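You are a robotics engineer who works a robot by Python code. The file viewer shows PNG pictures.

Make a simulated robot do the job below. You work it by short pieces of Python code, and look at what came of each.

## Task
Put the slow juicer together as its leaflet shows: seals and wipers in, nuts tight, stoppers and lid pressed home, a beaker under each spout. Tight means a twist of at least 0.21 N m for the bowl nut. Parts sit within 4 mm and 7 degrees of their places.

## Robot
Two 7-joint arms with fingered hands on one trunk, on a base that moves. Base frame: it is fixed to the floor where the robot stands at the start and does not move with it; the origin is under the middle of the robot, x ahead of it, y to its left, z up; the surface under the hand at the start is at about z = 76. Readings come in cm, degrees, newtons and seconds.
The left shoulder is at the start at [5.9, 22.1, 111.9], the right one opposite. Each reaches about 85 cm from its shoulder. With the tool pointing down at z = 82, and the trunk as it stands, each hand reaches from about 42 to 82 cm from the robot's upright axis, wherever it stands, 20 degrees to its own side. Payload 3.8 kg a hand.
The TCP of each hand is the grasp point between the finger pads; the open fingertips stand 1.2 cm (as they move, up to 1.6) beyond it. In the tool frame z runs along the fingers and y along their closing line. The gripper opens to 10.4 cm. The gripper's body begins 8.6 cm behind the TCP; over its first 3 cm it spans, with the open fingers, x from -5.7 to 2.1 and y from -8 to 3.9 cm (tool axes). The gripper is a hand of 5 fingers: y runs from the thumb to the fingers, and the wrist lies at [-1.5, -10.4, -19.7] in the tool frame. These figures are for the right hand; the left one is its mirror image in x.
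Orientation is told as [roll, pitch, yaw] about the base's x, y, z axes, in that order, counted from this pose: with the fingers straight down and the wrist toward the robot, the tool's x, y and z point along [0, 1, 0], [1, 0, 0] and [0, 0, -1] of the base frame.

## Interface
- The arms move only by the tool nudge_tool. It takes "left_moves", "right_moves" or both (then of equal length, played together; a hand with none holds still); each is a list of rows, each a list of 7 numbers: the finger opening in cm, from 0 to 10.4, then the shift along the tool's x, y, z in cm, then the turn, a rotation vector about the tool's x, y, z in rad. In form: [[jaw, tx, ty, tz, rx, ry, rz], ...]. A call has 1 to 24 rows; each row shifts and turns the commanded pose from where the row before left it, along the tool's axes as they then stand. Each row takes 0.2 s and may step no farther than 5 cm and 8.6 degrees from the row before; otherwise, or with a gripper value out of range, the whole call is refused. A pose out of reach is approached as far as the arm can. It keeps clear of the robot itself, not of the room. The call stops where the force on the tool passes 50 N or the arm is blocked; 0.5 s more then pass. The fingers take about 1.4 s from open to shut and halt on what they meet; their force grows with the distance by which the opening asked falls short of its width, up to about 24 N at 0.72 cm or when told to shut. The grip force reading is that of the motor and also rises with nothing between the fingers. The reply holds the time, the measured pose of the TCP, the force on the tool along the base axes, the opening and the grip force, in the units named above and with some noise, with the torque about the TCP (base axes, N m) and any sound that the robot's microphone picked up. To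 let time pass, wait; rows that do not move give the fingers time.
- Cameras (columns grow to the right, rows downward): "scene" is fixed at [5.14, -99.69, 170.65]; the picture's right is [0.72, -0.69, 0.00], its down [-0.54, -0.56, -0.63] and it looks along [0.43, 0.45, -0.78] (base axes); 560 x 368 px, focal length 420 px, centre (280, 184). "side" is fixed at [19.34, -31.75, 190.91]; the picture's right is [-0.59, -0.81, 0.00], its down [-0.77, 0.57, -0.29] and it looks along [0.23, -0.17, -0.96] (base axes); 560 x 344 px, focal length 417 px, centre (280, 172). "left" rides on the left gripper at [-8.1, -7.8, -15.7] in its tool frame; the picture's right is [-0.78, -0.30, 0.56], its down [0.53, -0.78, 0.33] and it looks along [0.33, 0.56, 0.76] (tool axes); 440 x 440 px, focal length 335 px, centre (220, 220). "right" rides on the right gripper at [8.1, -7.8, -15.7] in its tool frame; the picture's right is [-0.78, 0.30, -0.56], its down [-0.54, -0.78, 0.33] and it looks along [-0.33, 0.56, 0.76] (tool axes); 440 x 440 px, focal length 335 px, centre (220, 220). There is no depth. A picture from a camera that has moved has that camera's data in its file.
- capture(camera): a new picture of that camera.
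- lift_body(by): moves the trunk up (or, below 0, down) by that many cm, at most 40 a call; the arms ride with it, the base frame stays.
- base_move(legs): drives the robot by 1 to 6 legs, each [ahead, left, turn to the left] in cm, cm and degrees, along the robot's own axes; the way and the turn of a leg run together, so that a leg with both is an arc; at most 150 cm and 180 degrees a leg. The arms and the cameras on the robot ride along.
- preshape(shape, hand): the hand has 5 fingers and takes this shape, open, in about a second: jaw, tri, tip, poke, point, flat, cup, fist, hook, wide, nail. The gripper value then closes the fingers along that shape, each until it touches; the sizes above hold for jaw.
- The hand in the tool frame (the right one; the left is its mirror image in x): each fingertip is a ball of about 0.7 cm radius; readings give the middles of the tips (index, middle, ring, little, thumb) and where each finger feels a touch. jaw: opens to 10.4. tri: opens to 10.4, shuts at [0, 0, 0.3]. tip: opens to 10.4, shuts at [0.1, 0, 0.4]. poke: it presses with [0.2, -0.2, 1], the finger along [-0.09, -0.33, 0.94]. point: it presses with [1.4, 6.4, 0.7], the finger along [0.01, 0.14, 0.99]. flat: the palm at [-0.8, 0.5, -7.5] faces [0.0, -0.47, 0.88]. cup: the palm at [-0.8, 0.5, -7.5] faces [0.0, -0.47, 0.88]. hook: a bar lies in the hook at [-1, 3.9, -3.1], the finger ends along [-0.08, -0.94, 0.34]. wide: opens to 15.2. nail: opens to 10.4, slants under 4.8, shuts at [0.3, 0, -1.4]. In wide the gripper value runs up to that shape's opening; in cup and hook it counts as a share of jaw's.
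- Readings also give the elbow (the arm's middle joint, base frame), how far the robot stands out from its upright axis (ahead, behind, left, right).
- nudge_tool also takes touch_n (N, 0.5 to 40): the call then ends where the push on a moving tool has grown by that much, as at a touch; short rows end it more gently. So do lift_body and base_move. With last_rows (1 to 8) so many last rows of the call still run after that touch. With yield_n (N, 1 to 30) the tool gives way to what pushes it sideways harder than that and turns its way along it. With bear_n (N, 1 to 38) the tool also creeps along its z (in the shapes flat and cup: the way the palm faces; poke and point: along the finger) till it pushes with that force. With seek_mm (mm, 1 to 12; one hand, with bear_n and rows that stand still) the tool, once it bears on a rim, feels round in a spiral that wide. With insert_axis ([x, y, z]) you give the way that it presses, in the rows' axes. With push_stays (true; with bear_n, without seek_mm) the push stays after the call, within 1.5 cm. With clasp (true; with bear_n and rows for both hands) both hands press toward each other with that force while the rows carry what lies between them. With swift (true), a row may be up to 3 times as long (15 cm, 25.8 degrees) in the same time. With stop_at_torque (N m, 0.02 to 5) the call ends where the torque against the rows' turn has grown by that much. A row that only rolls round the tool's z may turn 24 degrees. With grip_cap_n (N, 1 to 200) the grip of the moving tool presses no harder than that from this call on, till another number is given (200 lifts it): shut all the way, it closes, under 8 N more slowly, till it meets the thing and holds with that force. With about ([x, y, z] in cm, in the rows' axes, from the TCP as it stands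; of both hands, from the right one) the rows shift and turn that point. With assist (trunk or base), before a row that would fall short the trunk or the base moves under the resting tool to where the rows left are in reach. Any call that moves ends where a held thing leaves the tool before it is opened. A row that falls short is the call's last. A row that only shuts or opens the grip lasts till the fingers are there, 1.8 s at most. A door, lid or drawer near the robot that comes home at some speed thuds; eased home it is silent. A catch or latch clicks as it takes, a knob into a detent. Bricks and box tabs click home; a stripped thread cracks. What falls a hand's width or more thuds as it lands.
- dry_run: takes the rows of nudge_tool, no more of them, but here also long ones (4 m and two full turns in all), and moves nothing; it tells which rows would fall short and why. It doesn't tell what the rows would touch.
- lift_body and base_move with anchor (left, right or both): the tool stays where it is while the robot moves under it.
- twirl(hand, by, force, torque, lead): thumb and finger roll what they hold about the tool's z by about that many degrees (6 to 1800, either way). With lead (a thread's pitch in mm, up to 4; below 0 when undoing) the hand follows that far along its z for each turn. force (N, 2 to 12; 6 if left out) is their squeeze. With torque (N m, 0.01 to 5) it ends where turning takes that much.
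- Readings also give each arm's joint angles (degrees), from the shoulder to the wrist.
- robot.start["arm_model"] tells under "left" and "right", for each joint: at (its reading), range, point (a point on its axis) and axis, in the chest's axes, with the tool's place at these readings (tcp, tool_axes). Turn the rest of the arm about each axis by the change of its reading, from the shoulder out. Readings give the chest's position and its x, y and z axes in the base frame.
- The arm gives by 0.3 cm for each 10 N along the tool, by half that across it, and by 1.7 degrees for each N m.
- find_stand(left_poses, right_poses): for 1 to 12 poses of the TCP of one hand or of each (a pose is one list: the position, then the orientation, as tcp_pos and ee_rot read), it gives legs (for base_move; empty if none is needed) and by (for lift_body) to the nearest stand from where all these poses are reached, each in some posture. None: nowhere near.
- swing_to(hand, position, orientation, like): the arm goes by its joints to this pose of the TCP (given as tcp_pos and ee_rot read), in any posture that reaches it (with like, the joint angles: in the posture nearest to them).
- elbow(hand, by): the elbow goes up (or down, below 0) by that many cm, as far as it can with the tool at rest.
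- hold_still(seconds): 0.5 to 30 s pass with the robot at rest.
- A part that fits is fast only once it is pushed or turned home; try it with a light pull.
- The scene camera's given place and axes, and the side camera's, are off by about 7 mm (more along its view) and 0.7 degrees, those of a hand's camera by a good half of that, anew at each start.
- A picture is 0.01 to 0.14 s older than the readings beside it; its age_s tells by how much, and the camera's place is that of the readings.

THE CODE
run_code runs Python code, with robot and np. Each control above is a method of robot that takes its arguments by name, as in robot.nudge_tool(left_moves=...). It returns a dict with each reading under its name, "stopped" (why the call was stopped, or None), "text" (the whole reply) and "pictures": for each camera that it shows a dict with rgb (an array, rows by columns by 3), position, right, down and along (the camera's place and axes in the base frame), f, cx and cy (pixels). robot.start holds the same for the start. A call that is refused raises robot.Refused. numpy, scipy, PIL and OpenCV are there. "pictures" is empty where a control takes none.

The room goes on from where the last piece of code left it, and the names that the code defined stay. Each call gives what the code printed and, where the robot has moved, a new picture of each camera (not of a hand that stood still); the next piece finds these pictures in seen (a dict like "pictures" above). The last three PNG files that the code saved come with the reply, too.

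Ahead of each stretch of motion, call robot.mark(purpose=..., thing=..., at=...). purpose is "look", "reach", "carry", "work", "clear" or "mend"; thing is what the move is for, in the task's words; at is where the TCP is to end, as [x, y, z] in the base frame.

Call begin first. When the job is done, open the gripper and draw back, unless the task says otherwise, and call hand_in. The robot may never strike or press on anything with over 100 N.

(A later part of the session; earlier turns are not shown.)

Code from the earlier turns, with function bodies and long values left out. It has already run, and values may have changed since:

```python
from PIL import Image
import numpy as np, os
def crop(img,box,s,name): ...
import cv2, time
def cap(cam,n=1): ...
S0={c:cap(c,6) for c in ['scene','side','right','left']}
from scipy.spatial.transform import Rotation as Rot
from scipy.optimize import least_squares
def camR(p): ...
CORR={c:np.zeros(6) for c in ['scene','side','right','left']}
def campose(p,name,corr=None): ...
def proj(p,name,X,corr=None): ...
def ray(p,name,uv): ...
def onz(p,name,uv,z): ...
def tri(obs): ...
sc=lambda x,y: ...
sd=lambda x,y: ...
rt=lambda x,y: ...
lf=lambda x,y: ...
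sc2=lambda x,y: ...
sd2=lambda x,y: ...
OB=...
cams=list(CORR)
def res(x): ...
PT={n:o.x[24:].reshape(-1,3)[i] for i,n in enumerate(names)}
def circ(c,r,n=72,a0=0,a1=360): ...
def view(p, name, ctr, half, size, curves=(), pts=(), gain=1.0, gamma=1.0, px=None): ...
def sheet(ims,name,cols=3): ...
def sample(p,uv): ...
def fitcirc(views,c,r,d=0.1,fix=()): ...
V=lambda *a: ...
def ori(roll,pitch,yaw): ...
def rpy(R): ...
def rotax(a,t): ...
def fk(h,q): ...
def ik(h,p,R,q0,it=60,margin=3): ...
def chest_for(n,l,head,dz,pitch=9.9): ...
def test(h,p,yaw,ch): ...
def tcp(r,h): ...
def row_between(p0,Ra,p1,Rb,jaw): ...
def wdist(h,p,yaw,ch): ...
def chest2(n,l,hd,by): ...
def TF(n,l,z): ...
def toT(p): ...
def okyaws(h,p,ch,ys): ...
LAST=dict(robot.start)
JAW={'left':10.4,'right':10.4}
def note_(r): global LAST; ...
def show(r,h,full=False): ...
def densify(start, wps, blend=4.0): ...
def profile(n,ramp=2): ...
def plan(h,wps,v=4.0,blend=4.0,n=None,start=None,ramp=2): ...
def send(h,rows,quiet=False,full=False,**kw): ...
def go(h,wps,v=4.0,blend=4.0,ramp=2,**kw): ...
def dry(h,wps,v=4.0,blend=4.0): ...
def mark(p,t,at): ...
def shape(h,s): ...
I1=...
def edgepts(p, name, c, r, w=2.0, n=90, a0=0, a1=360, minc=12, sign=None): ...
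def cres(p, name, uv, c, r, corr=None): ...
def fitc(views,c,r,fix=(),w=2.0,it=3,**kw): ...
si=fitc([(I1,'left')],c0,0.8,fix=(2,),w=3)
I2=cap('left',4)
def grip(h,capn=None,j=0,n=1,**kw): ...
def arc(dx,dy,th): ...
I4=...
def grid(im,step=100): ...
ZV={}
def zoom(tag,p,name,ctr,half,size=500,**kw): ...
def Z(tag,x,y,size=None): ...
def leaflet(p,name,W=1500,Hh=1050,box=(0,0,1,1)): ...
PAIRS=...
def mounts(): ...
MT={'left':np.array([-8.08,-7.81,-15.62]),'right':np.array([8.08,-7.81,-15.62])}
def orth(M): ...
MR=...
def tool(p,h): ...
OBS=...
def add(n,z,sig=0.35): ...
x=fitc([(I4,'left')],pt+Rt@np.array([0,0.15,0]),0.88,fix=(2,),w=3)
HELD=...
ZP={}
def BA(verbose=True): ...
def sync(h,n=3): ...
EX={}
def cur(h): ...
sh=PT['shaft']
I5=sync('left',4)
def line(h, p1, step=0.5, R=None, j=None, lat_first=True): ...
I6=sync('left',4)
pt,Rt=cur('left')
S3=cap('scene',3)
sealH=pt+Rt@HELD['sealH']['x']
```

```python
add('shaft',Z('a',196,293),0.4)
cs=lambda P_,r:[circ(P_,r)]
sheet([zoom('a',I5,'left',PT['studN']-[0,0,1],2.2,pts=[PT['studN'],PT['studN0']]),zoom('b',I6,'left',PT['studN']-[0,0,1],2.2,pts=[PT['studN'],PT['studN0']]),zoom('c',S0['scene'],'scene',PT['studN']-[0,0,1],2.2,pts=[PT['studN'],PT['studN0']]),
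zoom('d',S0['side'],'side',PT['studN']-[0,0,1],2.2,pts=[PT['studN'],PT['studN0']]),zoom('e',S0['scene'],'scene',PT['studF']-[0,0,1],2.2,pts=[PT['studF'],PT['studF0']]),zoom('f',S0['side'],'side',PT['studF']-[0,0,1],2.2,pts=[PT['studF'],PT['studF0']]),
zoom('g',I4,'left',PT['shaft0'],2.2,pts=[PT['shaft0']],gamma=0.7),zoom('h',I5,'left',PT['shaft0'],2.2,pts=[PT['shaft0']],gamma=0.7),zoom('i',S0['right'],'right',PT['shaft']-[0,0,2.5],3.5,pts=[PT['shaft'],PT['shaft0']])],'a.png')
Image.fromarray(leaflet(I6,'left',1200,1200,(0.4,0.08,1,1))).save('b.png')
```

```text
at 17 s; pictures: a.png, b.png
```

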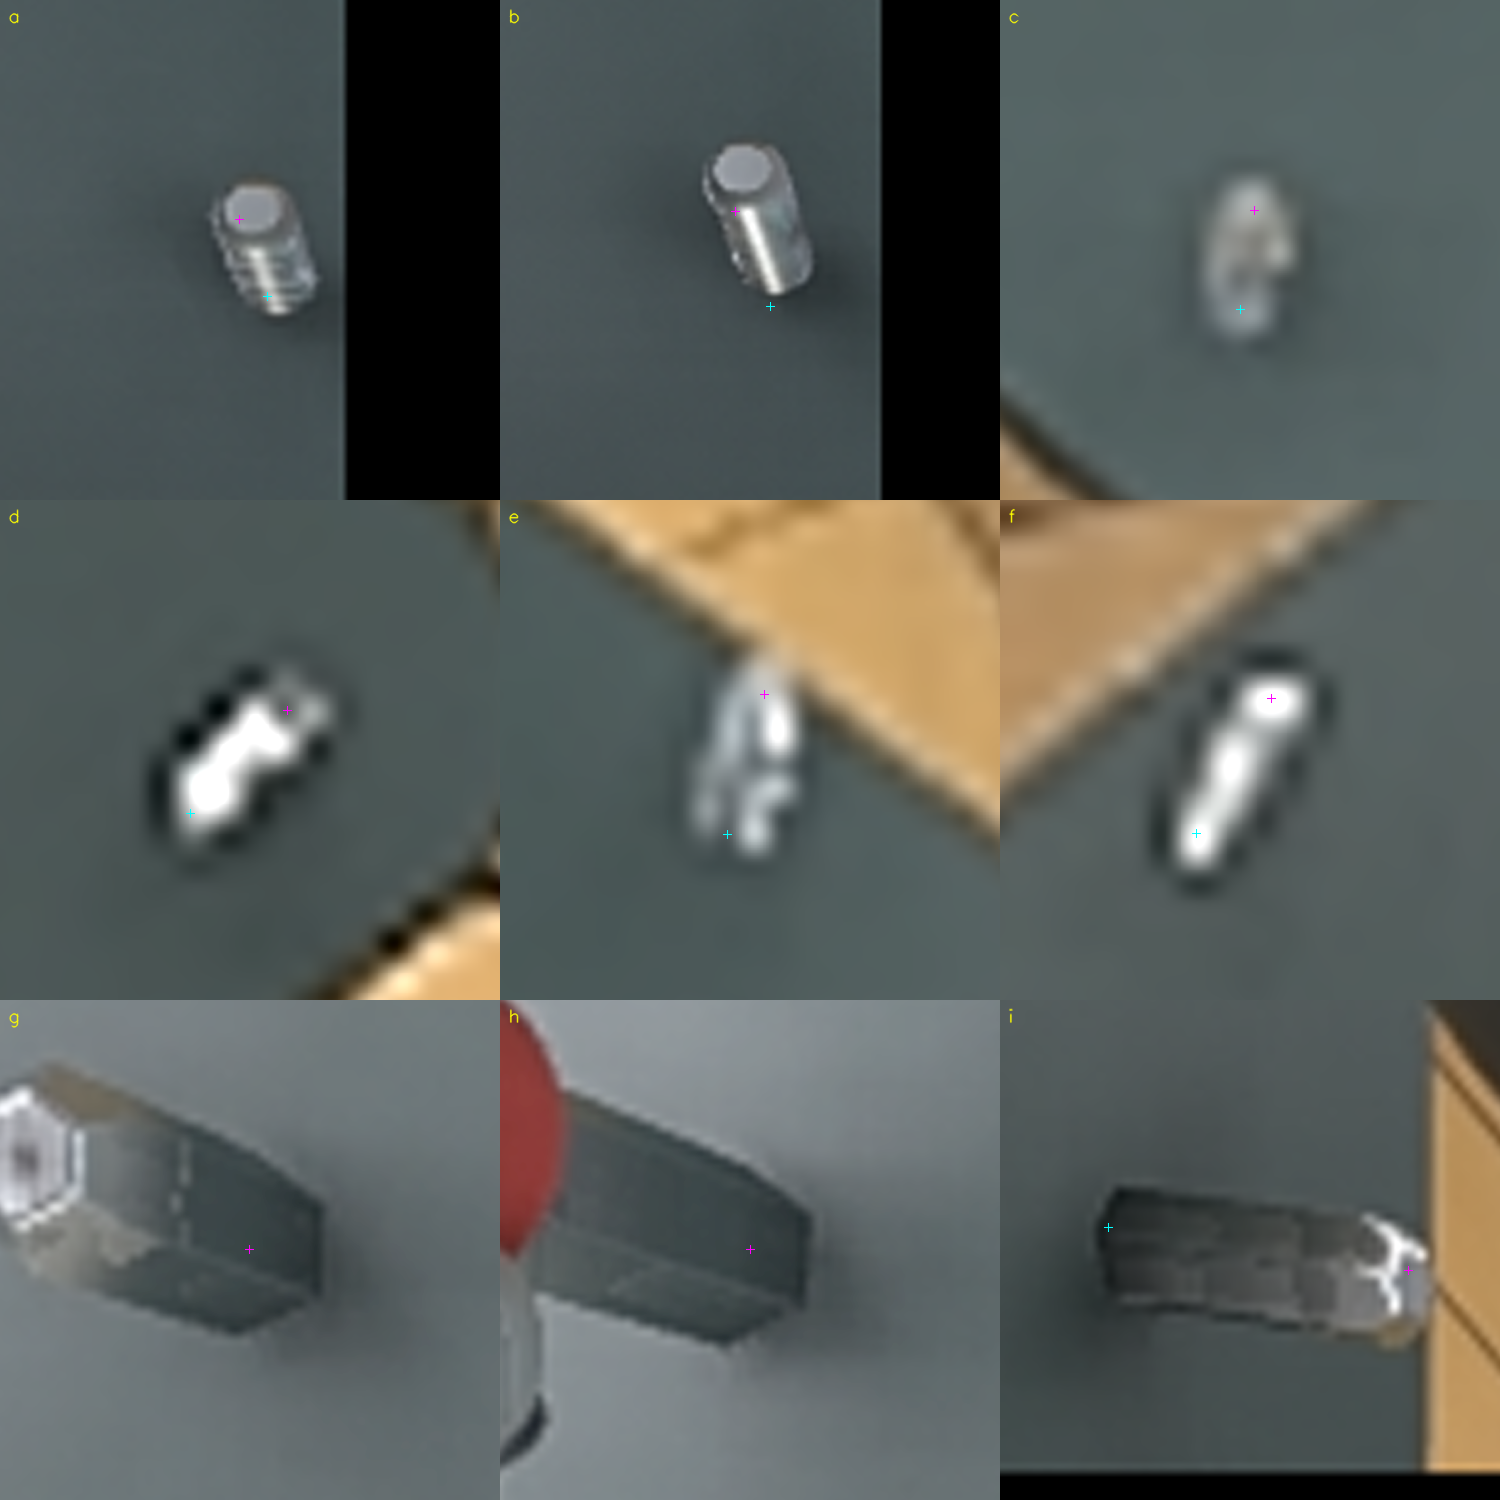

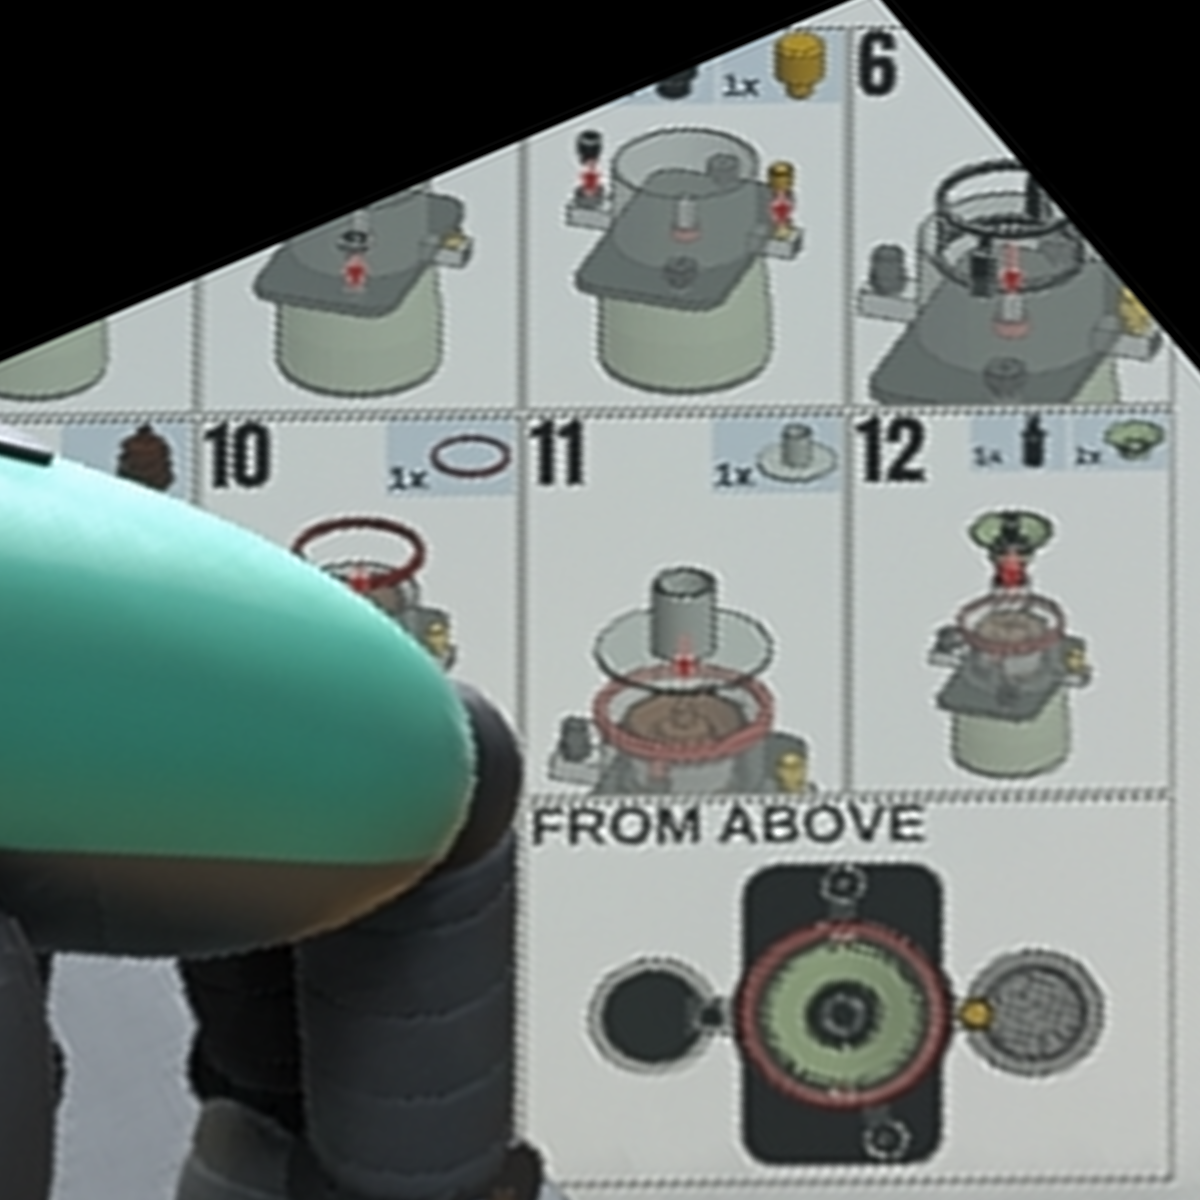

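```python
add('studN',Z('a',252,208),0.25); add('studN',Z('b',242,168),0.25); add('shaft',Z('i',405,280),0.5)
OBS['shaft0']=[]; add('shaft0',Z('g',241,247),0.5); add('shaft0',Z('h',238,256),0.5); add('shaft0',Z('i',132,243),0.7)
del OBS['studN0'],OBS['studF0']
OBS['studN']=[o for o in OBS['studN'] if o[1]=='left']; add('studN',Z('c',254,205),0.5); add('studN',Z('d',298,198),0.5)
BA(verbose=['shaft','shaft0','studF','studN','bowlhole','earN','earF','nutA','nutB'])
```

```text
scene [-0.15 -0.28  0.55 -0.06 -0.08  0.16] +- [0.33 0.35 0.42 0.18 0.2  0.22]
side [ 0.02 -0.01 -1.01  0.04  0.13  0.22] +- [0.41 0.42 0.32 0.22 0.2  0.13]
right [ 0.11  0.01 -0.85 -0.25  0.22  0.1 ] +- [0.22 0.17 0.2  0.18 0.25 0.11]
left [-0.09  0.33  0.11  0.02 -0.02 -0.01] +- [0.14 0.1  0.21 0.2  0.14 0.18]
nutA [68.65 -9.98 79.04] [0.27 0.14 0.43] [('sc', [-0.3, 0.3]), ('si', [0.1, 0.0]), ('le', [-0.2, -0.2])]
nutB [ 41.09 -49.17  78.83] [0.16 0.1  0.34] [('sc', [-0.0, 0.1]), ('si', [-0.1, 0.3]), ('ri', [0.1, -0.1])]
bowlhole [ 80.34 -22.78  77.46] [0.26 0.16 0.33] [('sc', [-0.1, -0.1]), ('si', [0.3, -0.2]), ('ri', [0.6, -0.4]), ('le', [0.1, 1.5])]
earN [ 70.55 -22.39  77.37] [0.21 0.13 0.3 ] [('sc', [0.2, -0.0]), ('si', [-0.4, 0.3]), ('ri', [-0.1, 0.2]), ('le', [0.0, -0.2])]
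earF [ 89.82 -26.16  77.45] [0.33 0.19 0.38] [('sc', [0.1, -0.3]), ('le', [0.1, 0.1])]
shaft [ 35.97 -79.1   94.81] [0.12 0.06 0.23] [('sc', [-0.0, 0.4]), ('si', [0.4, 0.6]), ('le', [-0.0, -0.2]), ('sc', [0.1, 0.2]), ('le', [-0.0, 1.7]), ('ri', [0.3, -0.0])]
shaft0 [ 35.93 -79.04  90.33] [0.13 0.09 0.26] [('le', [0.4, 0.7]), ('le', [-0.4, -1.0]), ('ri', [-0.3, 0.1])]
studF [ 45.92 -78.54  92.58] [0.18 0.11 0.34] [('sc', [0.0, -0.0]), ('si', [0.0, 0.1])]
studN [ 26.77 -82.55  93.17] [0.12 0.14 0.39] [('le', [-0.0, -2.1]), ('le', [0.0, 0.3]), ('sc', [-0.3, -1.7]), ('si', [0.3, -0.2])]
sealH [ 0.01 -0.03 -0.17] [('le', [0.0, -0.0]), ('sc', [0.0, -0.2])]
at 17 s; pictures: none, as the robot has not moved
```

```python
print(seen['left']['position'],I6['position'])
def campose(p,name,corr=None):
    c=CORR[name] if corr is None else corr
    if '_R' not in p: p['_R']=camR(p)
    R=p['_R']
    return np.array(p['position'])+p.get('dp',0)+R@c[:3], R@Rot.from_rotvec(np.radians(c[3:6])).as_matrix()
def tool(p,h):
    R=camR(p)@MR[h].T; return np.array(p['position'])+p.get('dp',0)-R@MT[h],R
for h in PAIRS:
    for r_,p in PAIRS[h]:
        p['dp']=np.zeros(3); p['dp0']=0.5*(np.array(r_[h+'_tcp_pos'])-tool(p,h)[0]); p['dp']=p['dp0'].copy()
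HELD['sealH']['obs']=[(o[0],o[1],o[2],o[3],(I4,'left')) for o in HELD['sealH']['obs']]
def BA(verbose=True):
    names=[n for n in OBS if len(OBS[n])>1]; hn=list(HELD)
    HV={}
    for n in names:
        for o in OBS[n]:
            if o[1] in('left','right'): HV[id(o[0])]=o[0]
    for n in hn:
        for o in HELD[n]['obs']:
            HV[id(o[4][0])]=o[4][0]
            if o[1] in('left','right'): HV[id(o[0])]=o[0]
    HV=list(HV.values()); nv=len(HV)
    for p in HV: p.setdefault('dp0',np.zeros(3)); p.setdefault('dp',p['dp0'].copy())
    X0=[PT[n] if n in PT else tri([o[:3] for o in OBS[n]]) for n in names]+[HELD[n].get('x',HELD[n]['prior']) for n in hn]
    def res(x):
        C=dict(zip(cams,x[:24].reshape(4,6))); D=x[24:24+3*nv].reshape(-1,3); X=x[24+3*nv:].reshape(-1,3); r=[]
        cache={}
        for p,d in zip(HV,D): p['dp']=d; r+=list((d-p['dp0'])/0.055)
        def pj(p,c,Xw):
            if id(p) not in cache: cache[id(p)]=campose(p,c,C[c])
            t,R=cache[id(p)]; q=(Xw-t)@R; return np.array([p['cx']+p['f']*q[0]/q[2],p['cy']+p['f']*q[1]/q[2]])
        for i,n in enumerate(names):
            for p,c,uv,s in OBS[n]: r+=list((pj(p,c,X[i])-uv)/s)
            if n in ZP: r.append((X[i][2]-ZP[n][0])/ZP[n][1])
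        for i,n in enumerate(hn):
            Y=X[len(names)+i]; r+=list((Y-HELD[n]['prior'])/HELD[n]['sig'])
            for p,c,uv,s,hv in HELD[n]['obs']:
                pt,Rt=tool(*hv); r+=list((pj(p,c,pt+Rt@Y)-uv)/s)
        for c in cams: r+=list(C[c]/(np.array([.5,.5,.9,.5,.5,.5]) if c in('scene','side') else 0.28))
        return np.array(r)
    o=least_squares(res,np.r_[np.concatenate([CORR[c] for c in cams]),np.ravel([p['dp'] for p in HV]),np.ravel(X0)],loss='soft_l1',max_nfev=25)
    res(o.x.copy())
    sd_=np.sqrt(np.diag(np.linalg.pinv(o.jac.T@o.jac)))
    for j,c in enumerate(cams): CORR[c]=o.x[6*j:6*j+6]; print(c,CORR[c],'+-',sd_[6*j:6*j+6])
    X=o.x[24+3*nv:].reshape(-1,3); SD=sd_[24+3*nv:].reshape(-1,3)
    for i,n in enumerate(names):
        PT[n]=X[i]
        if verbose is True or n in (verbose or ()): print(n,X[i],SD[i],[(c[:2],np.round(proj(p,c,X[i])-uv,1).tolist()) for p,c,uv,s in OBS[n]])
    for i,n in enumerate(hn):
        HELD[n]['x']=Y=X[len(names)+i]
        if verbose is True or n in (verbose or ()): print(n,Y,[(c[:2],np.round(proj(p,c,tool(*hv)[0]+tool(*hv)[1]@Y)-uv,1).tolist()) for p,c,uv,s,hv in HELD[n]['obs']])
BA(verbose=['shaft','shaft0','studF','studN','bowlhole','earN','earF','nutA','nutB','sealH','seal2'])
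for I in(I4,I5,I6): print(I['dp'],I['dp0'],tool(I,'left')[0])
```

```text
[ 24.92 -77.54 106.82] [ 24.92 -77.54 106.82]
scene [-0.03 -0.17  0.76 -0.09 -0.15  0.  ] +- [0.33 0.33 0.41 0.17 0.21 0.21]
side [ 0.05  0.03 -0.61  0.02  0.09  0.12] +- [0.41 0.42 0.34 0.22 0.2  0.13]
right [ 0.01  0.11 -0.61 -0.26  0.13  0.01] +- [0.2  0.18 0.22 0.19 0.22 0.12]
left [ 0.05  0.3   0.2  -0.17 -0.16  0.22] +- [0.13 0.11 0.22 0.25 0.21 0.21]
nutA [68.6  -9.89 78.68] [0.28 0.17 0.45] [('sc', [-0.2, 0.3]), ('si', [0.0, 0.1]), ('le', [-0.1, -0.2])]
nutB [ 41.12 -49.18  78.52] [0.17 0.11 0.34] [('sc', [-0.0, 0.1]), ('si', [-0.0, 0.2]), ('ri', [0.1, -0.1])]
bowlhole [ 80.24 -22.73  77.19] [0.29 0.18 0.35] [('sc', [-0.1, -0.1]), ('si', [0.3, -0.2]), ('ri', [0.5, -0.4]), ('le', [0.1, 1.0])]
earN [ 70.48 -22.33  77.05] [0.24 0.16 0.33] [('sc', [0.2, 0.0]), ('si', [-0.4, 0.4]), ('ri', [-0.3, 0.3]), ('le', [-0.0, -0.6])]
earF [ 89.69 -26.07  77.12] [0.35 0.22 0.39] [('sc', [0.1, -0.1]), ('le', [0.0, 0.0])]
shaft [ 36.06 -79.11  94.55] [0.13 0.07 0.23] [('sc', [-0.1, 0.3]), ('si', [0.5, 0.4]), ('le', [-0.1, -0.0]), ('sc', [-0.0, 0.0]), ('le', [0.1, 0.1]), ('ri', [0.2, -0.1])]
shaft0 [ 36.03 -79.07  90.09] [0.14 0.08 0.26] [('le', [0.4, 0.2]), ('le', [-0.4, -0.2]), ('ri', [-0.2, -0.0])]
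studF [ 46.03 -78.51  92.23] [0.19 0.12 0.34] [('sc', [-0.1, 0.0]), ('si', [-0.0, -0.1])]
studN [ 26.88 -82.73  92.27] [0.13 0.09 0.28] [('le', [0.0, 0.0]), ('le', [-0.0, -0.0]), ('sc', [0.1, -0.0]), ('si', [0.1, 0.1])]
seal2 [ 53.08 -23.18  77.71] [0.17 0.08 0.1 ] [('le', [0.0, 0.0]), ('le', [-0.0, -0.0])]
sealH [ 0.   -0.03 -0.03] [('le', [0.0, -0.0]), ('sc', [0.0, -0.2])]
[ 0.06 -0.03 -0.06] [ 0.07 -0.01 -0.06] [ 37.38 -78.96  99.79]
[ 0.05 -0.1   0.  ] [-0.01 -0.08 -0.02] [ 36.11 -79.08  96.43]
[ 0.04  0.1  -0.07] [ 0.06  0.03 -0.03] [ 36.09 -79.14  91.15]
at 17 s; pictures: none, as the robot has not moved
```

```python
mark('work','shaft seal',(36.06,-79.1,91.0))
r=send('left',[[0,0,0,0,0,0,0]]*4,bear_n=10,full=True)
```

```text
t 17.7 stopped: None
  left pos [36.16, -79.2, 91.13] rot [0.1, -0.2, -54.5] F [1.3, 0.5, 11.1] T [0.11, 0.1, 0.02] open 1.9 grip 10.3
   q [100.1, -1.0, -91.6, 85.5, 57.7, -69.0, 62.9] elbow [39.91, -38.04, 111.64]
   tips [[-0.83, 1.44, 0.36], [0.9, 1.42, 0.36], [2.46, -0.55, -6.64], [3.74, -0.59, -7.05], [0.01, -1.68, 0.24]]
   | left_mean force: [1.27, 0.16, 7.81]
   | left_touch: [[-0.59, 1.19, 0.5], [0.7, 0.92, 0.4], -, -, [-0.21, -1.63, 0.71]]
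   | right_mean force: [-0.05, -0.05, 0.08]
   | left joints allow a turn about the tool's z of: [100.0, -60.0]
at 18 s; pictures: scene, side
```

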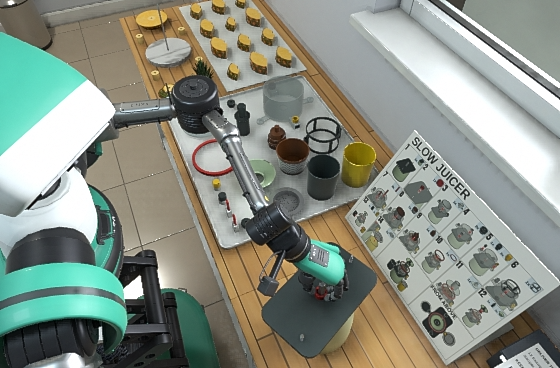

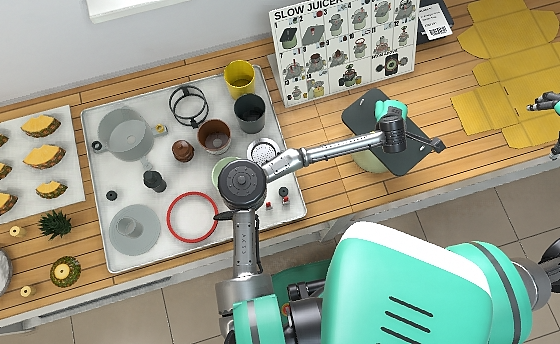

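```python
sill=tri([(S0['scene'],'scene',(350,15)),(S0['side'],'side',(90,18))]); print('sill',sill,toT(sill))
br=fitc([(S0['scene'],'scene'),(S0['side'],'side'),(S0['left'],'left')],(80.2,-22.7,85.2),6.55,w=2,minc=6); print('bowl rim',br,fitc.rms)
p0,_=cur('left')
wp=[((p0[0],p0[1],99),-54.5,5),((58,-50,100),-48,10.4),((80.2,-22.7,97),-42,10.4),((80.2,-22.7,90),-42,10.4)]
d=dry('left',wp,v=5,blend=5)
d2=robot.dry_run(left_moves=plan('left',[((80.2,-22.7,95),-42),((80.2,-22.7,83),-42),((80.2,-22.7,100),-42),((36.06,-79.1,104),-18.5),((36.06,-79.1,96),-18.5)],n=24,blend=0.1)); print(d2['text'].split('\n')[0])
```

```text
sill [ 96.31 -32.85 107.67] [101.73   1.64 107.67]
bowl rim [ 80.14 -22.69  85.12   6.54] 0.2617151160591846
20 rows: every row is in reach
every row is in reach
at 18 s; pictures: scene, side
```

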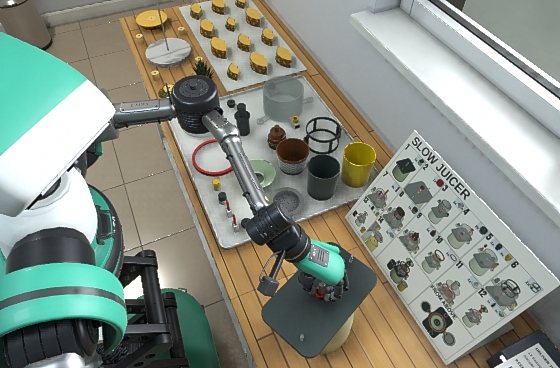

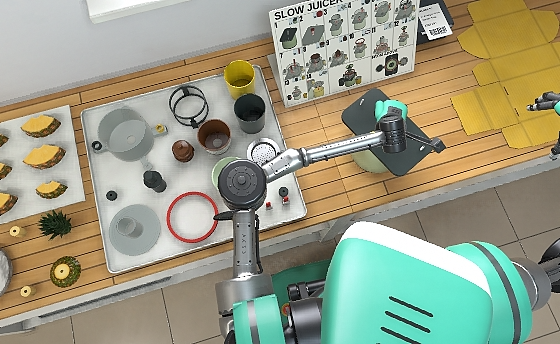

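```python
mark('clear','shaft seal',(36.1,-79.1,99))
p0,Ra=cur('left')
rows=[[3.6,0,0,-0.3,0,0,0],[3.6,0,0,0,0,0,0]]+plan('left',[((p0[0],p0[1],97),-54.5,4.2)],start=(p0,Ra,3.6),n=2,ramp=1)
rows2=plan('left',[((p0[0],p0[1],99.5),-54.5,5),((58,-50,100),-48,10.4),((80.15,-22.7,97),-42,10.4),((80.15,-22.7,90),-42,10.4)],v=4.9,blend=5,start=(np.array([p0[0],p0[1],97]),ori(0,0,-54.5),4.2))
print(len(rows),len(rows2))
r=send('left',rows,quiet=True)
if not r['stopped']:
    mark('reach','bowl',(80.15,-22.7,83.5))
    r=go('left',[((p0[0],p0[1],99.5),-54.5,5),((58,-50,100),-48,10.4),((80.15,-22.7,97),-42,10.4),((80.15,-22.7,90),-42,10.4)],v=4.9,blend=5)
    r=shape('left','wide')
def sync(h,n=3):
    p=cap(h,n); p['dp']=np.zeros(3); p['dp0']=0.5*(np.array(LAST[h+'_tcp_pos'])-tool(p,h)[0]); p['dp']=p['dp0'].copy()
    pt,Rt=tool(p,h); PAIRS[h].append((LAST,p)); EX[h]=(pt,Rt,LAST['t']); return p
I7=sync('left',6); S4={c:cap(c,3) for c in['scene','side']}
pt,Rt=cur('left'); tips=[pt+Rt@np.array(t) for t in LAST['left_fingertips']]
sheet([view(I7,'left',None,0,1100,[circ(br[:3],br[3])],tips+[PT[k] for k in('bowlhole','earN','earF','ycollar','kcollar')],px=(220,220,220))],'a.png')
sheet([zoom('a',S4['scene'],'scene',br[:3]+[0,0,4],16,700,pts=tips),zoom('b',S4['scene'],'scene',PT['shaft0'],5,700),zoom('c',S4['side'],'side',br[:3]+[0,0,4],16,700,pts=tips),zoom('d',S4['side'],'side',PT['shaft0'],5,700)],'b.png',2)
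```

```text
4 19
t 23.3 stopped: None
  left pos [80.41, -22.82, 89.82] rot [-0.2, 0.1, -42.2] F [-0.4, -0.9, -0.1] T [0.03, -0.01, 0.01] open 10.3 grip 0.2
   q [90.4, 57.2, -75.4, 47.6, 101.1, -59.1, -33.2] elbow [40.96, -9.45, 109.35]
   | left joints allow a turn about the tool's z of: [10.0, -110.0]
wide 14.87 [[-0.63, 8.07, -1.21], [1.09, 8.08, -1.19], [2.77, 7.67, -1.33], [4.61, 6.92, -2.93], [0.06, -8.25, -1.46]]
at 24 s; pictures: scene, left, side, a.png, b.png
```

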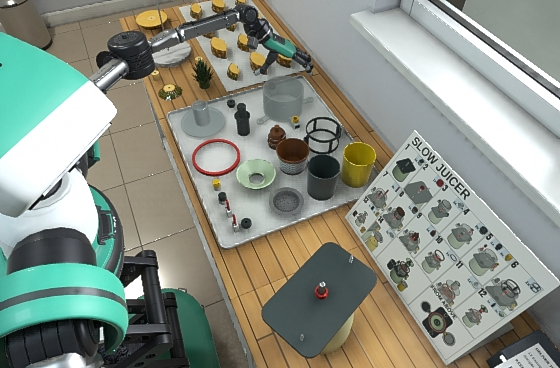

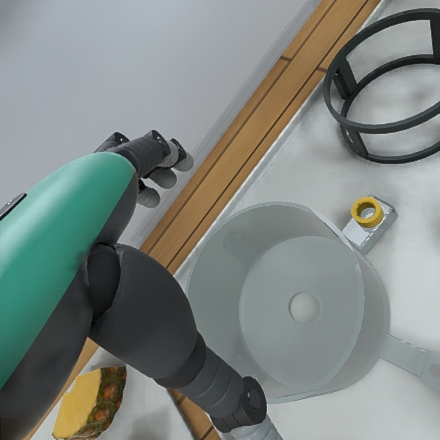

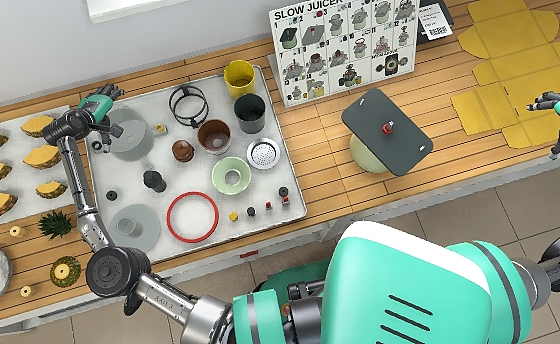

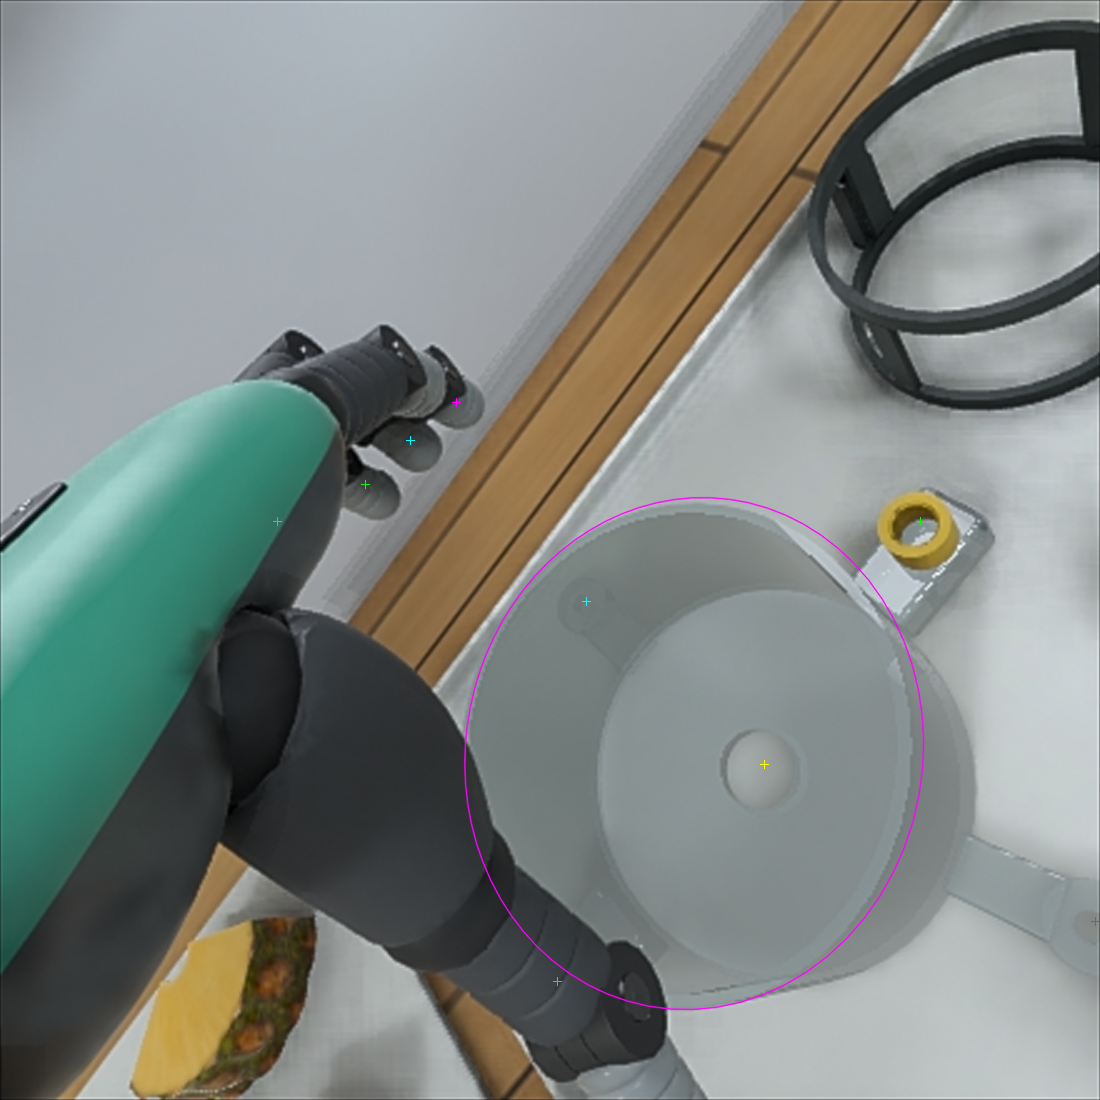

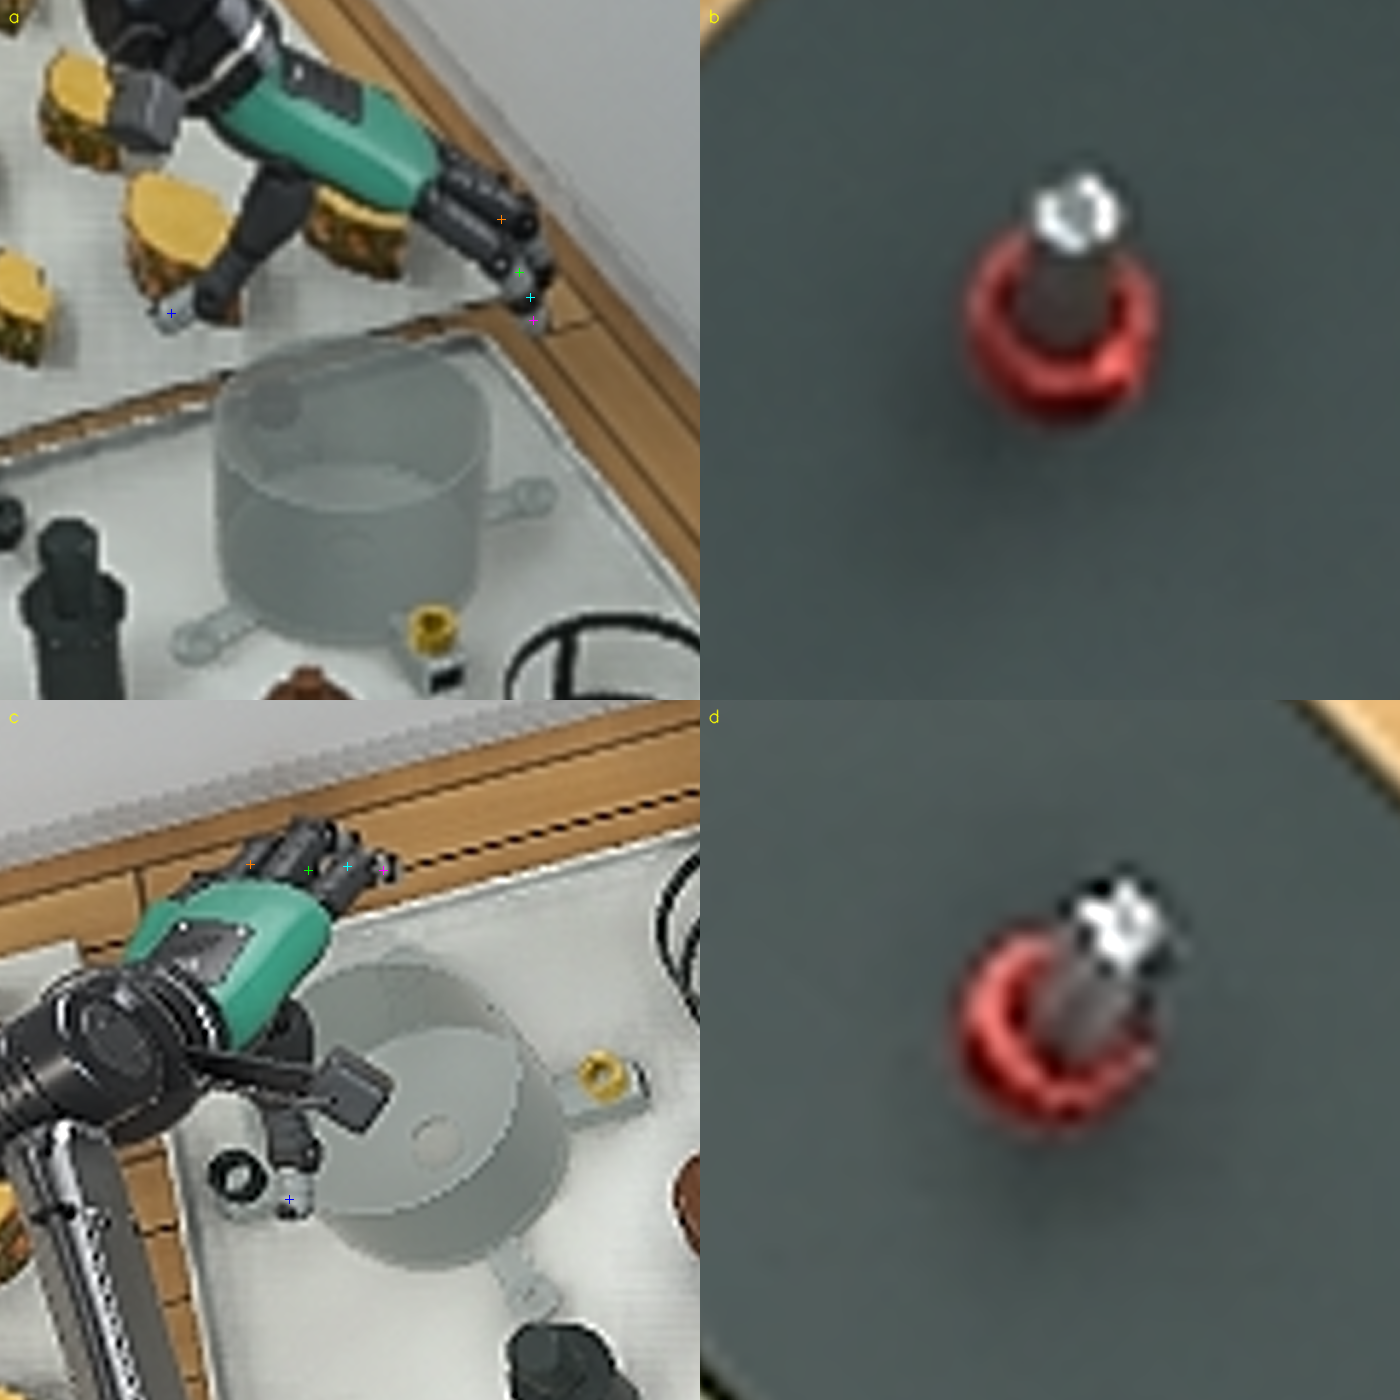

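```python
def enh(im):
    g=im.astype(np.float32); lo,hi=np.percentile(g,1),np.percentile(g,99); return np.ascontiguousarray(np.clip((g-lo)/(hi-lo+1e-6)*255,0,255).astype(np.uint8))
T=[]
for tag,p,c,k in [('a',I7,'left','bowlhole'),('b',I7,'left','earF'),('c',I7,'left','earN'),('d',I7,'left','ycollar'),('e',S0['left'],'left','earF'),('f',S0['left'],'left','earN'),('g',S0['right'],'right','earN'),('h',S0['left'],'left','bowlhole'),('i',S0['right'],'right','bowlhole')]:
    im=enh(view(p,c,PT[k],2.2,500)); ZV[tag]=(p,c,*view.last); cv2.drawMarker(im,(250,250),(255,0,255),0,9,1); T.append(im)
sheet(T,'a.png')
sheet([view(I7,'left',PT['cage']-[0,0,2.5],9,1000,gamma=0.6)],'b.png')
```

```text
at 24 s; pictures: a.png, b.png
```

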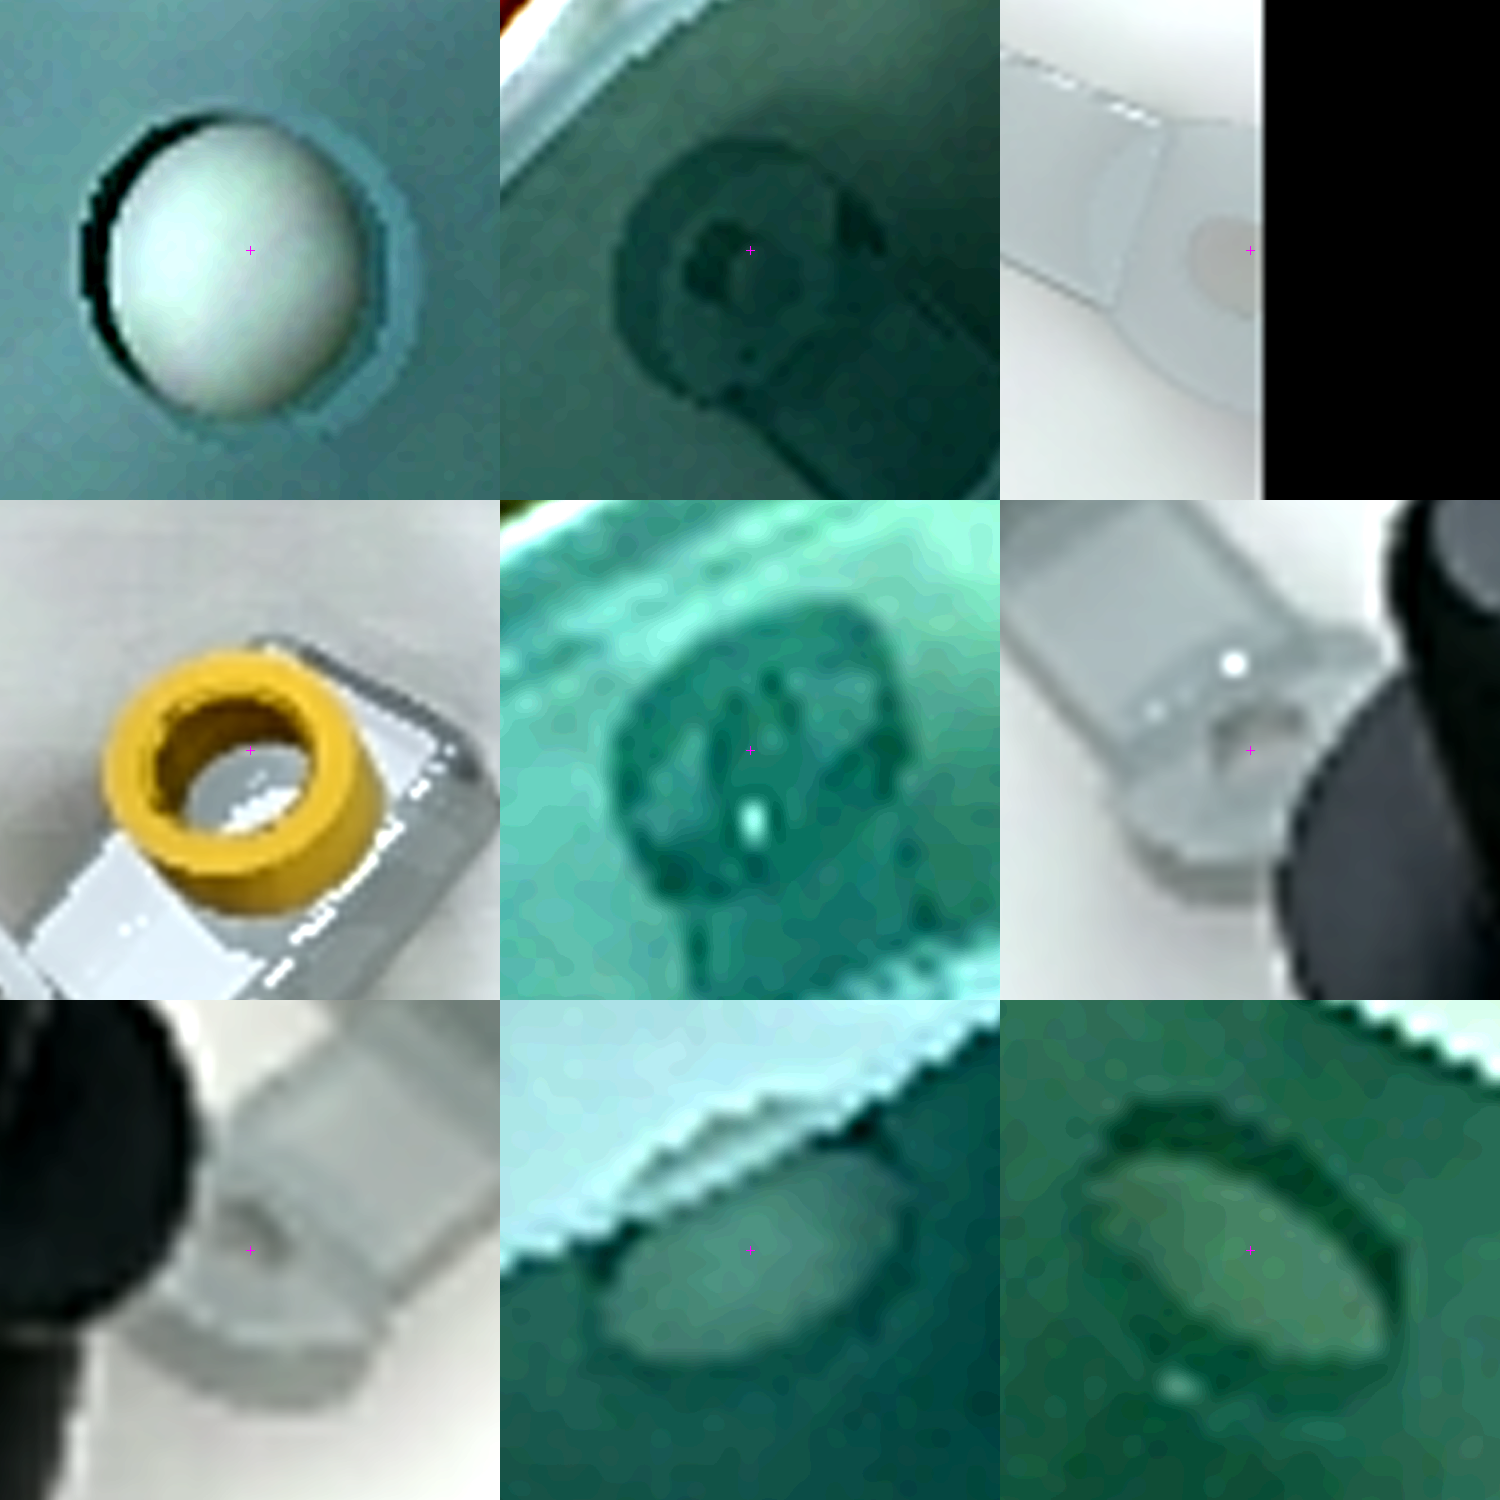

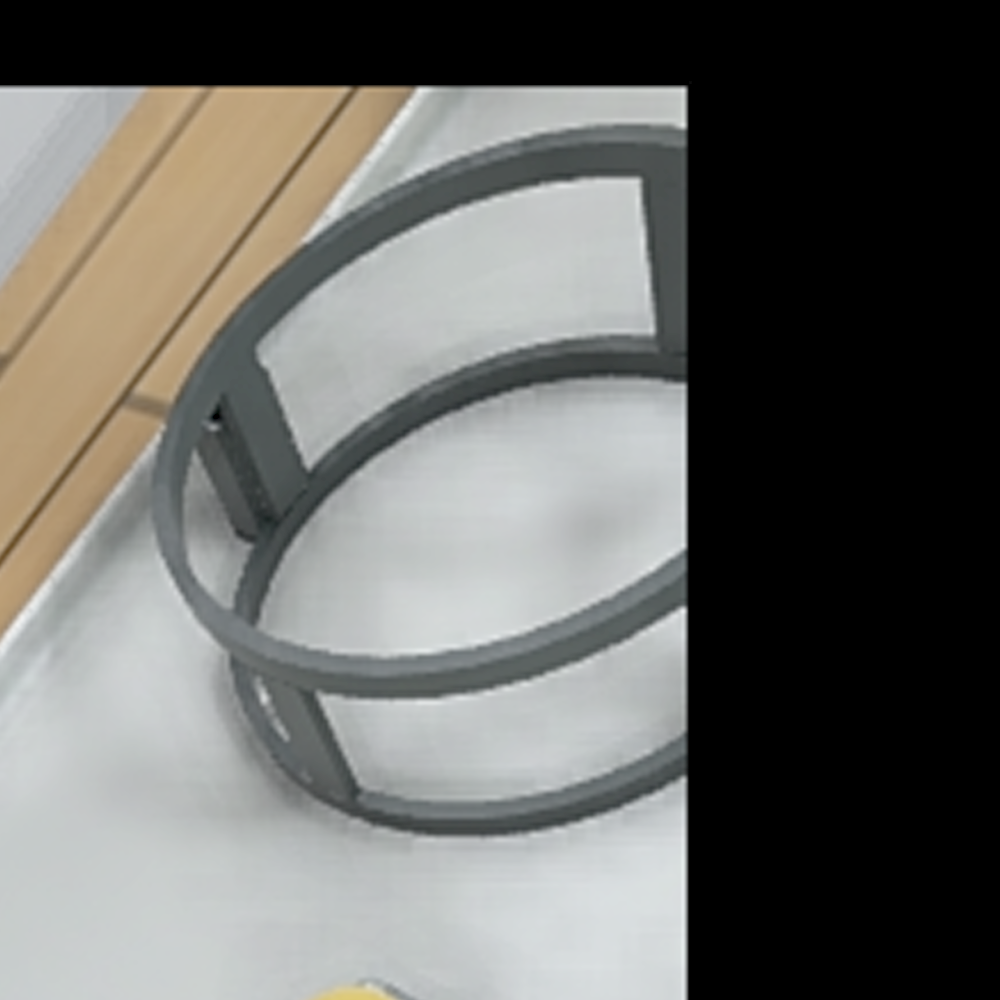

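```python
OBS['bowlhole']=[o for o in OBS['bowlhole'] if o[1] in('scene','side')]; OBS['earN']=[o for o in OBS['earN'] if o[1] in('scene','side')]
add('bowlhole',Z('a',236,271)); add('bowlhole',Z('h',252,257)); add('bowlhole',Z('i',243,257))
add('earF',Z('b',226,262),0.5); add('earN',Z('c',240,265),0.5); add('earN',Z('f',260,250)); add('earN',Z('g',250,245),0.5); add('ycollar',Z('d',233,260),0.25)
BA(verbose=['bowlhole','earN','earF','ycollar','kcollar','shaft','studF','studN'])
br=fitc([(I7,'left'),(S0['side'],'side'),(S0['left'],'left'),(S0['scene'],'scene')],(80.2,-22.6,85.1),6.55,w=2,minc=6); print('bowl rim',br,fitc.rms)
for a,b in[('earF','bowlhole'),('earN','bowlhole'),('ycollar','bowlhole'),('kcollar','bowlhole'),('earF','earN'),('studF','shaft'),('studN','shaft'),('studF','studN')]:
    d=PT[a]-PT[b]; print(a,b,round(np.hypot(*d[:2]),2),round(np.degrees(np.arctan2(d[1],d[0])),2),round(d[2],2))
```

```text
scene [-0.06 -0.13  0.63 -0.03 -0.11 -0.05] +- [0.31 0.32 0.38 0.16 0.18 0.2 ]
side [ 0.1   0.02 -0.8   0.03  0.03  0.1 ] +- [0.41 0.42 0.3  0.21 0.2  0.11]
right [ 0.03  0.12 -0.63 -0.16  0.11  0.03] +- [0.2  0.17 0.22 0.17 0.21 0.1 ]
left [ 0.07  0.3   0.25 -0.19 -0.32  0.07] +- [0.13 0.1  0.22 0.18 0.15 0.11]
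ycollar [ 77.37 -31.2   79.96] [0.13 0.08 0.25] [('sc', [0.0, 0.0]), ('si', [-0.5, 0.2]), ('ri', [0.1, 0.1]), ('le', [-0.2, -0.1]), ('le', [0.0, 0.1]), ('ri', [0.2, 0.1]), ('le', [0.0, 0.0])]
kcollar [ 82.8  -14.03  80.73] [0.39 0.12 0.49] [('si', [0.0, 0.0]), ('le', [-0.0, -0.0])]
bowlhole [ 80.38 -22.56  77.1 ] [0.16 0.09 0.29] [('sc', [-0.2, 0.1]), ('si', [0.3, -0.0]), ('le', [-0.0, -0.2]), ('le', [0.0, 0.2]), ('ri', [-0.1, -0.2])]
earN [ 70.57 -22.25  77.1 ] [0.14 0.08 0.28] [('sc', [0.1, -0.0]), ('si', [-0.3, 0.3]), ('le', [0.0, 0.0]), ('le', [-0.1, -0.1]), ('ri', [0.0, 0.2])]
earF [ 89.98 -25.92  77.06] [0.24 0.11 0.36] [('sc', [0.2, -0.2]), ('le', [-0.0, -0.0]), ('le', [0.1, 0.0])]
shaft [ 36.12 -79.13  94.52] [0.12 0.07 0.24] [('sc', [-0.0, 0.3]), ('si', [0.5, 0.5]), ('le', [-0.1, -0.0]), ('sc', [0.0, 0.1]), ('le', [0.1, 0.1]), ('ri', [0.2, -0.1])]
studF [ 46.1  -78.53  92.23] [0.18 0.11 0.34] [('sc', [-0.0, 0.0]), ('si', [-0.0, -0.0])]
studN [ 26.93 -82.77  92.27] [0.13 0.09 0.29] [('le', [0.0, 0.0]), ('le', [-0.0, -0.0]), ('sc', [0.2, -0.1]), ('si', [0.1, 0.1])]
bowl rim [ 80.28 -22.5   85.12   6.55] 0.32777539661872235
earF bowlhole 10.17 -19.28 -0.04
earN bowlhole 9.82 178.17 0.0
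ycollar bowlhole 9.15 -109.26 2.86
kcollar bowlhole 8.87 74.16 3.63
earF earN 19.76 -10.71 -0.04
studF shaft 10.0 3.45 -2.28
studN shaft 9.88 -158.4 -2.25
studF studN 19.63 12.47 -0.03
at 24 s; pictures: none, as the robot has not moved
```

```python
mark('reach','bowl',(79.88,-23.07,83.2))
r=go('left',[((79.88,-23.07,87),-42,15.2),((79.88,-23.07,83.2),-42,15.2)],v=2.2,blend=1.5,full=True)
I8=sync('left',4)
if abs(r['left_wrist_force'][2])<2.5 and not r['stopped']:
    r=grip('left',16)
    I9=sync('left',6)
    pt,Rt=cur('left'); tips=[pt+Rt@np.array(t) for t in LAST['left_fingertips']]; print(pt,rpy(Rt))
    sheet([view(I9,'left',None,0,1100,[circ(br[:3],br[3])],tips+[PT[k] for k in('bowlhole','earN','earF','ycollar','kcollar')],px=(220,220,220))],'a.png')
    S4={c:cap(c,3) for c in['scene','side']}
    sheet([zoom('a',S4['scene'],'scene',br[:3],13,700,pts=[PT[k] for k in('bowlhole','earN','earF','ycollar','kcollar')]),zoom('c',S4['side'],'side',br[:3],13,700,pts=[PT[k] for k in('bowlhole','earN','earF','ycollar','kcollar')])],'b.png',2)
```

```text
t 25.9 stopped: None
  left pos [79.84, -23.03, 83.45] rot [-0.1, 0.1, -42.1] F [0.3, 0.0, 0.1] T [0.02, -0.04, -0.01] open 15.21 grip 0.1
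   q [82.5, 56.1, -73.8, 47.0, 102.7, -52.7, -35.7] elbow [40.83, -9.74, 106.58]
   tips [[-0.62, 8.24, -1.48], [1.09, 8.28, -1.25], [2.76, 8.44, -1.7], [4.46, 7.75, -3.73], [-0.07, -8.4, -1.46]]
   | left joints allow a turn about the tool's z of: [10.0, -110.0]
t 27.8 stopped: None
  left pos [79.77, -23.01, 83.51] rot [-0.1, 0.4, -42.2] F [0.8, 1.0, 2.6] T [0.25, 0.35, -0.06] open 12.61 grip 15.8
   q [82.7, 55.9, -73.9, 46.6, 102.6, -53.2, -36.0] elbow [40.75, -9.83, 107.23]
   tips [[-0.62, 7.15, -0.43], [1.2, 7.17, -0.3], [2.7, 6.83, -0.41], [4.31, 6.25, -2.23], [-0.44, -7.01, -0.49]]
   | left_mean force: [0.43, 0.16, 0.63]
   | left_touch: [[-0.57, 6.55, -1.51], [1.1, 6.68, -0.25], [2.7, 6.36, -0.89], -, [-0.36, -6.39, -1.41]]
   | right_mean force: [0.09, 0.08, -0.09]
   | left joints allow a turn about the tool's z of: [10.0, -110.0]
[ 79.82 -22.99  83.51] [ -0.07   0.31 -42.19]
at 28 s; pictures: scene, left, side, a.png, b.png
```

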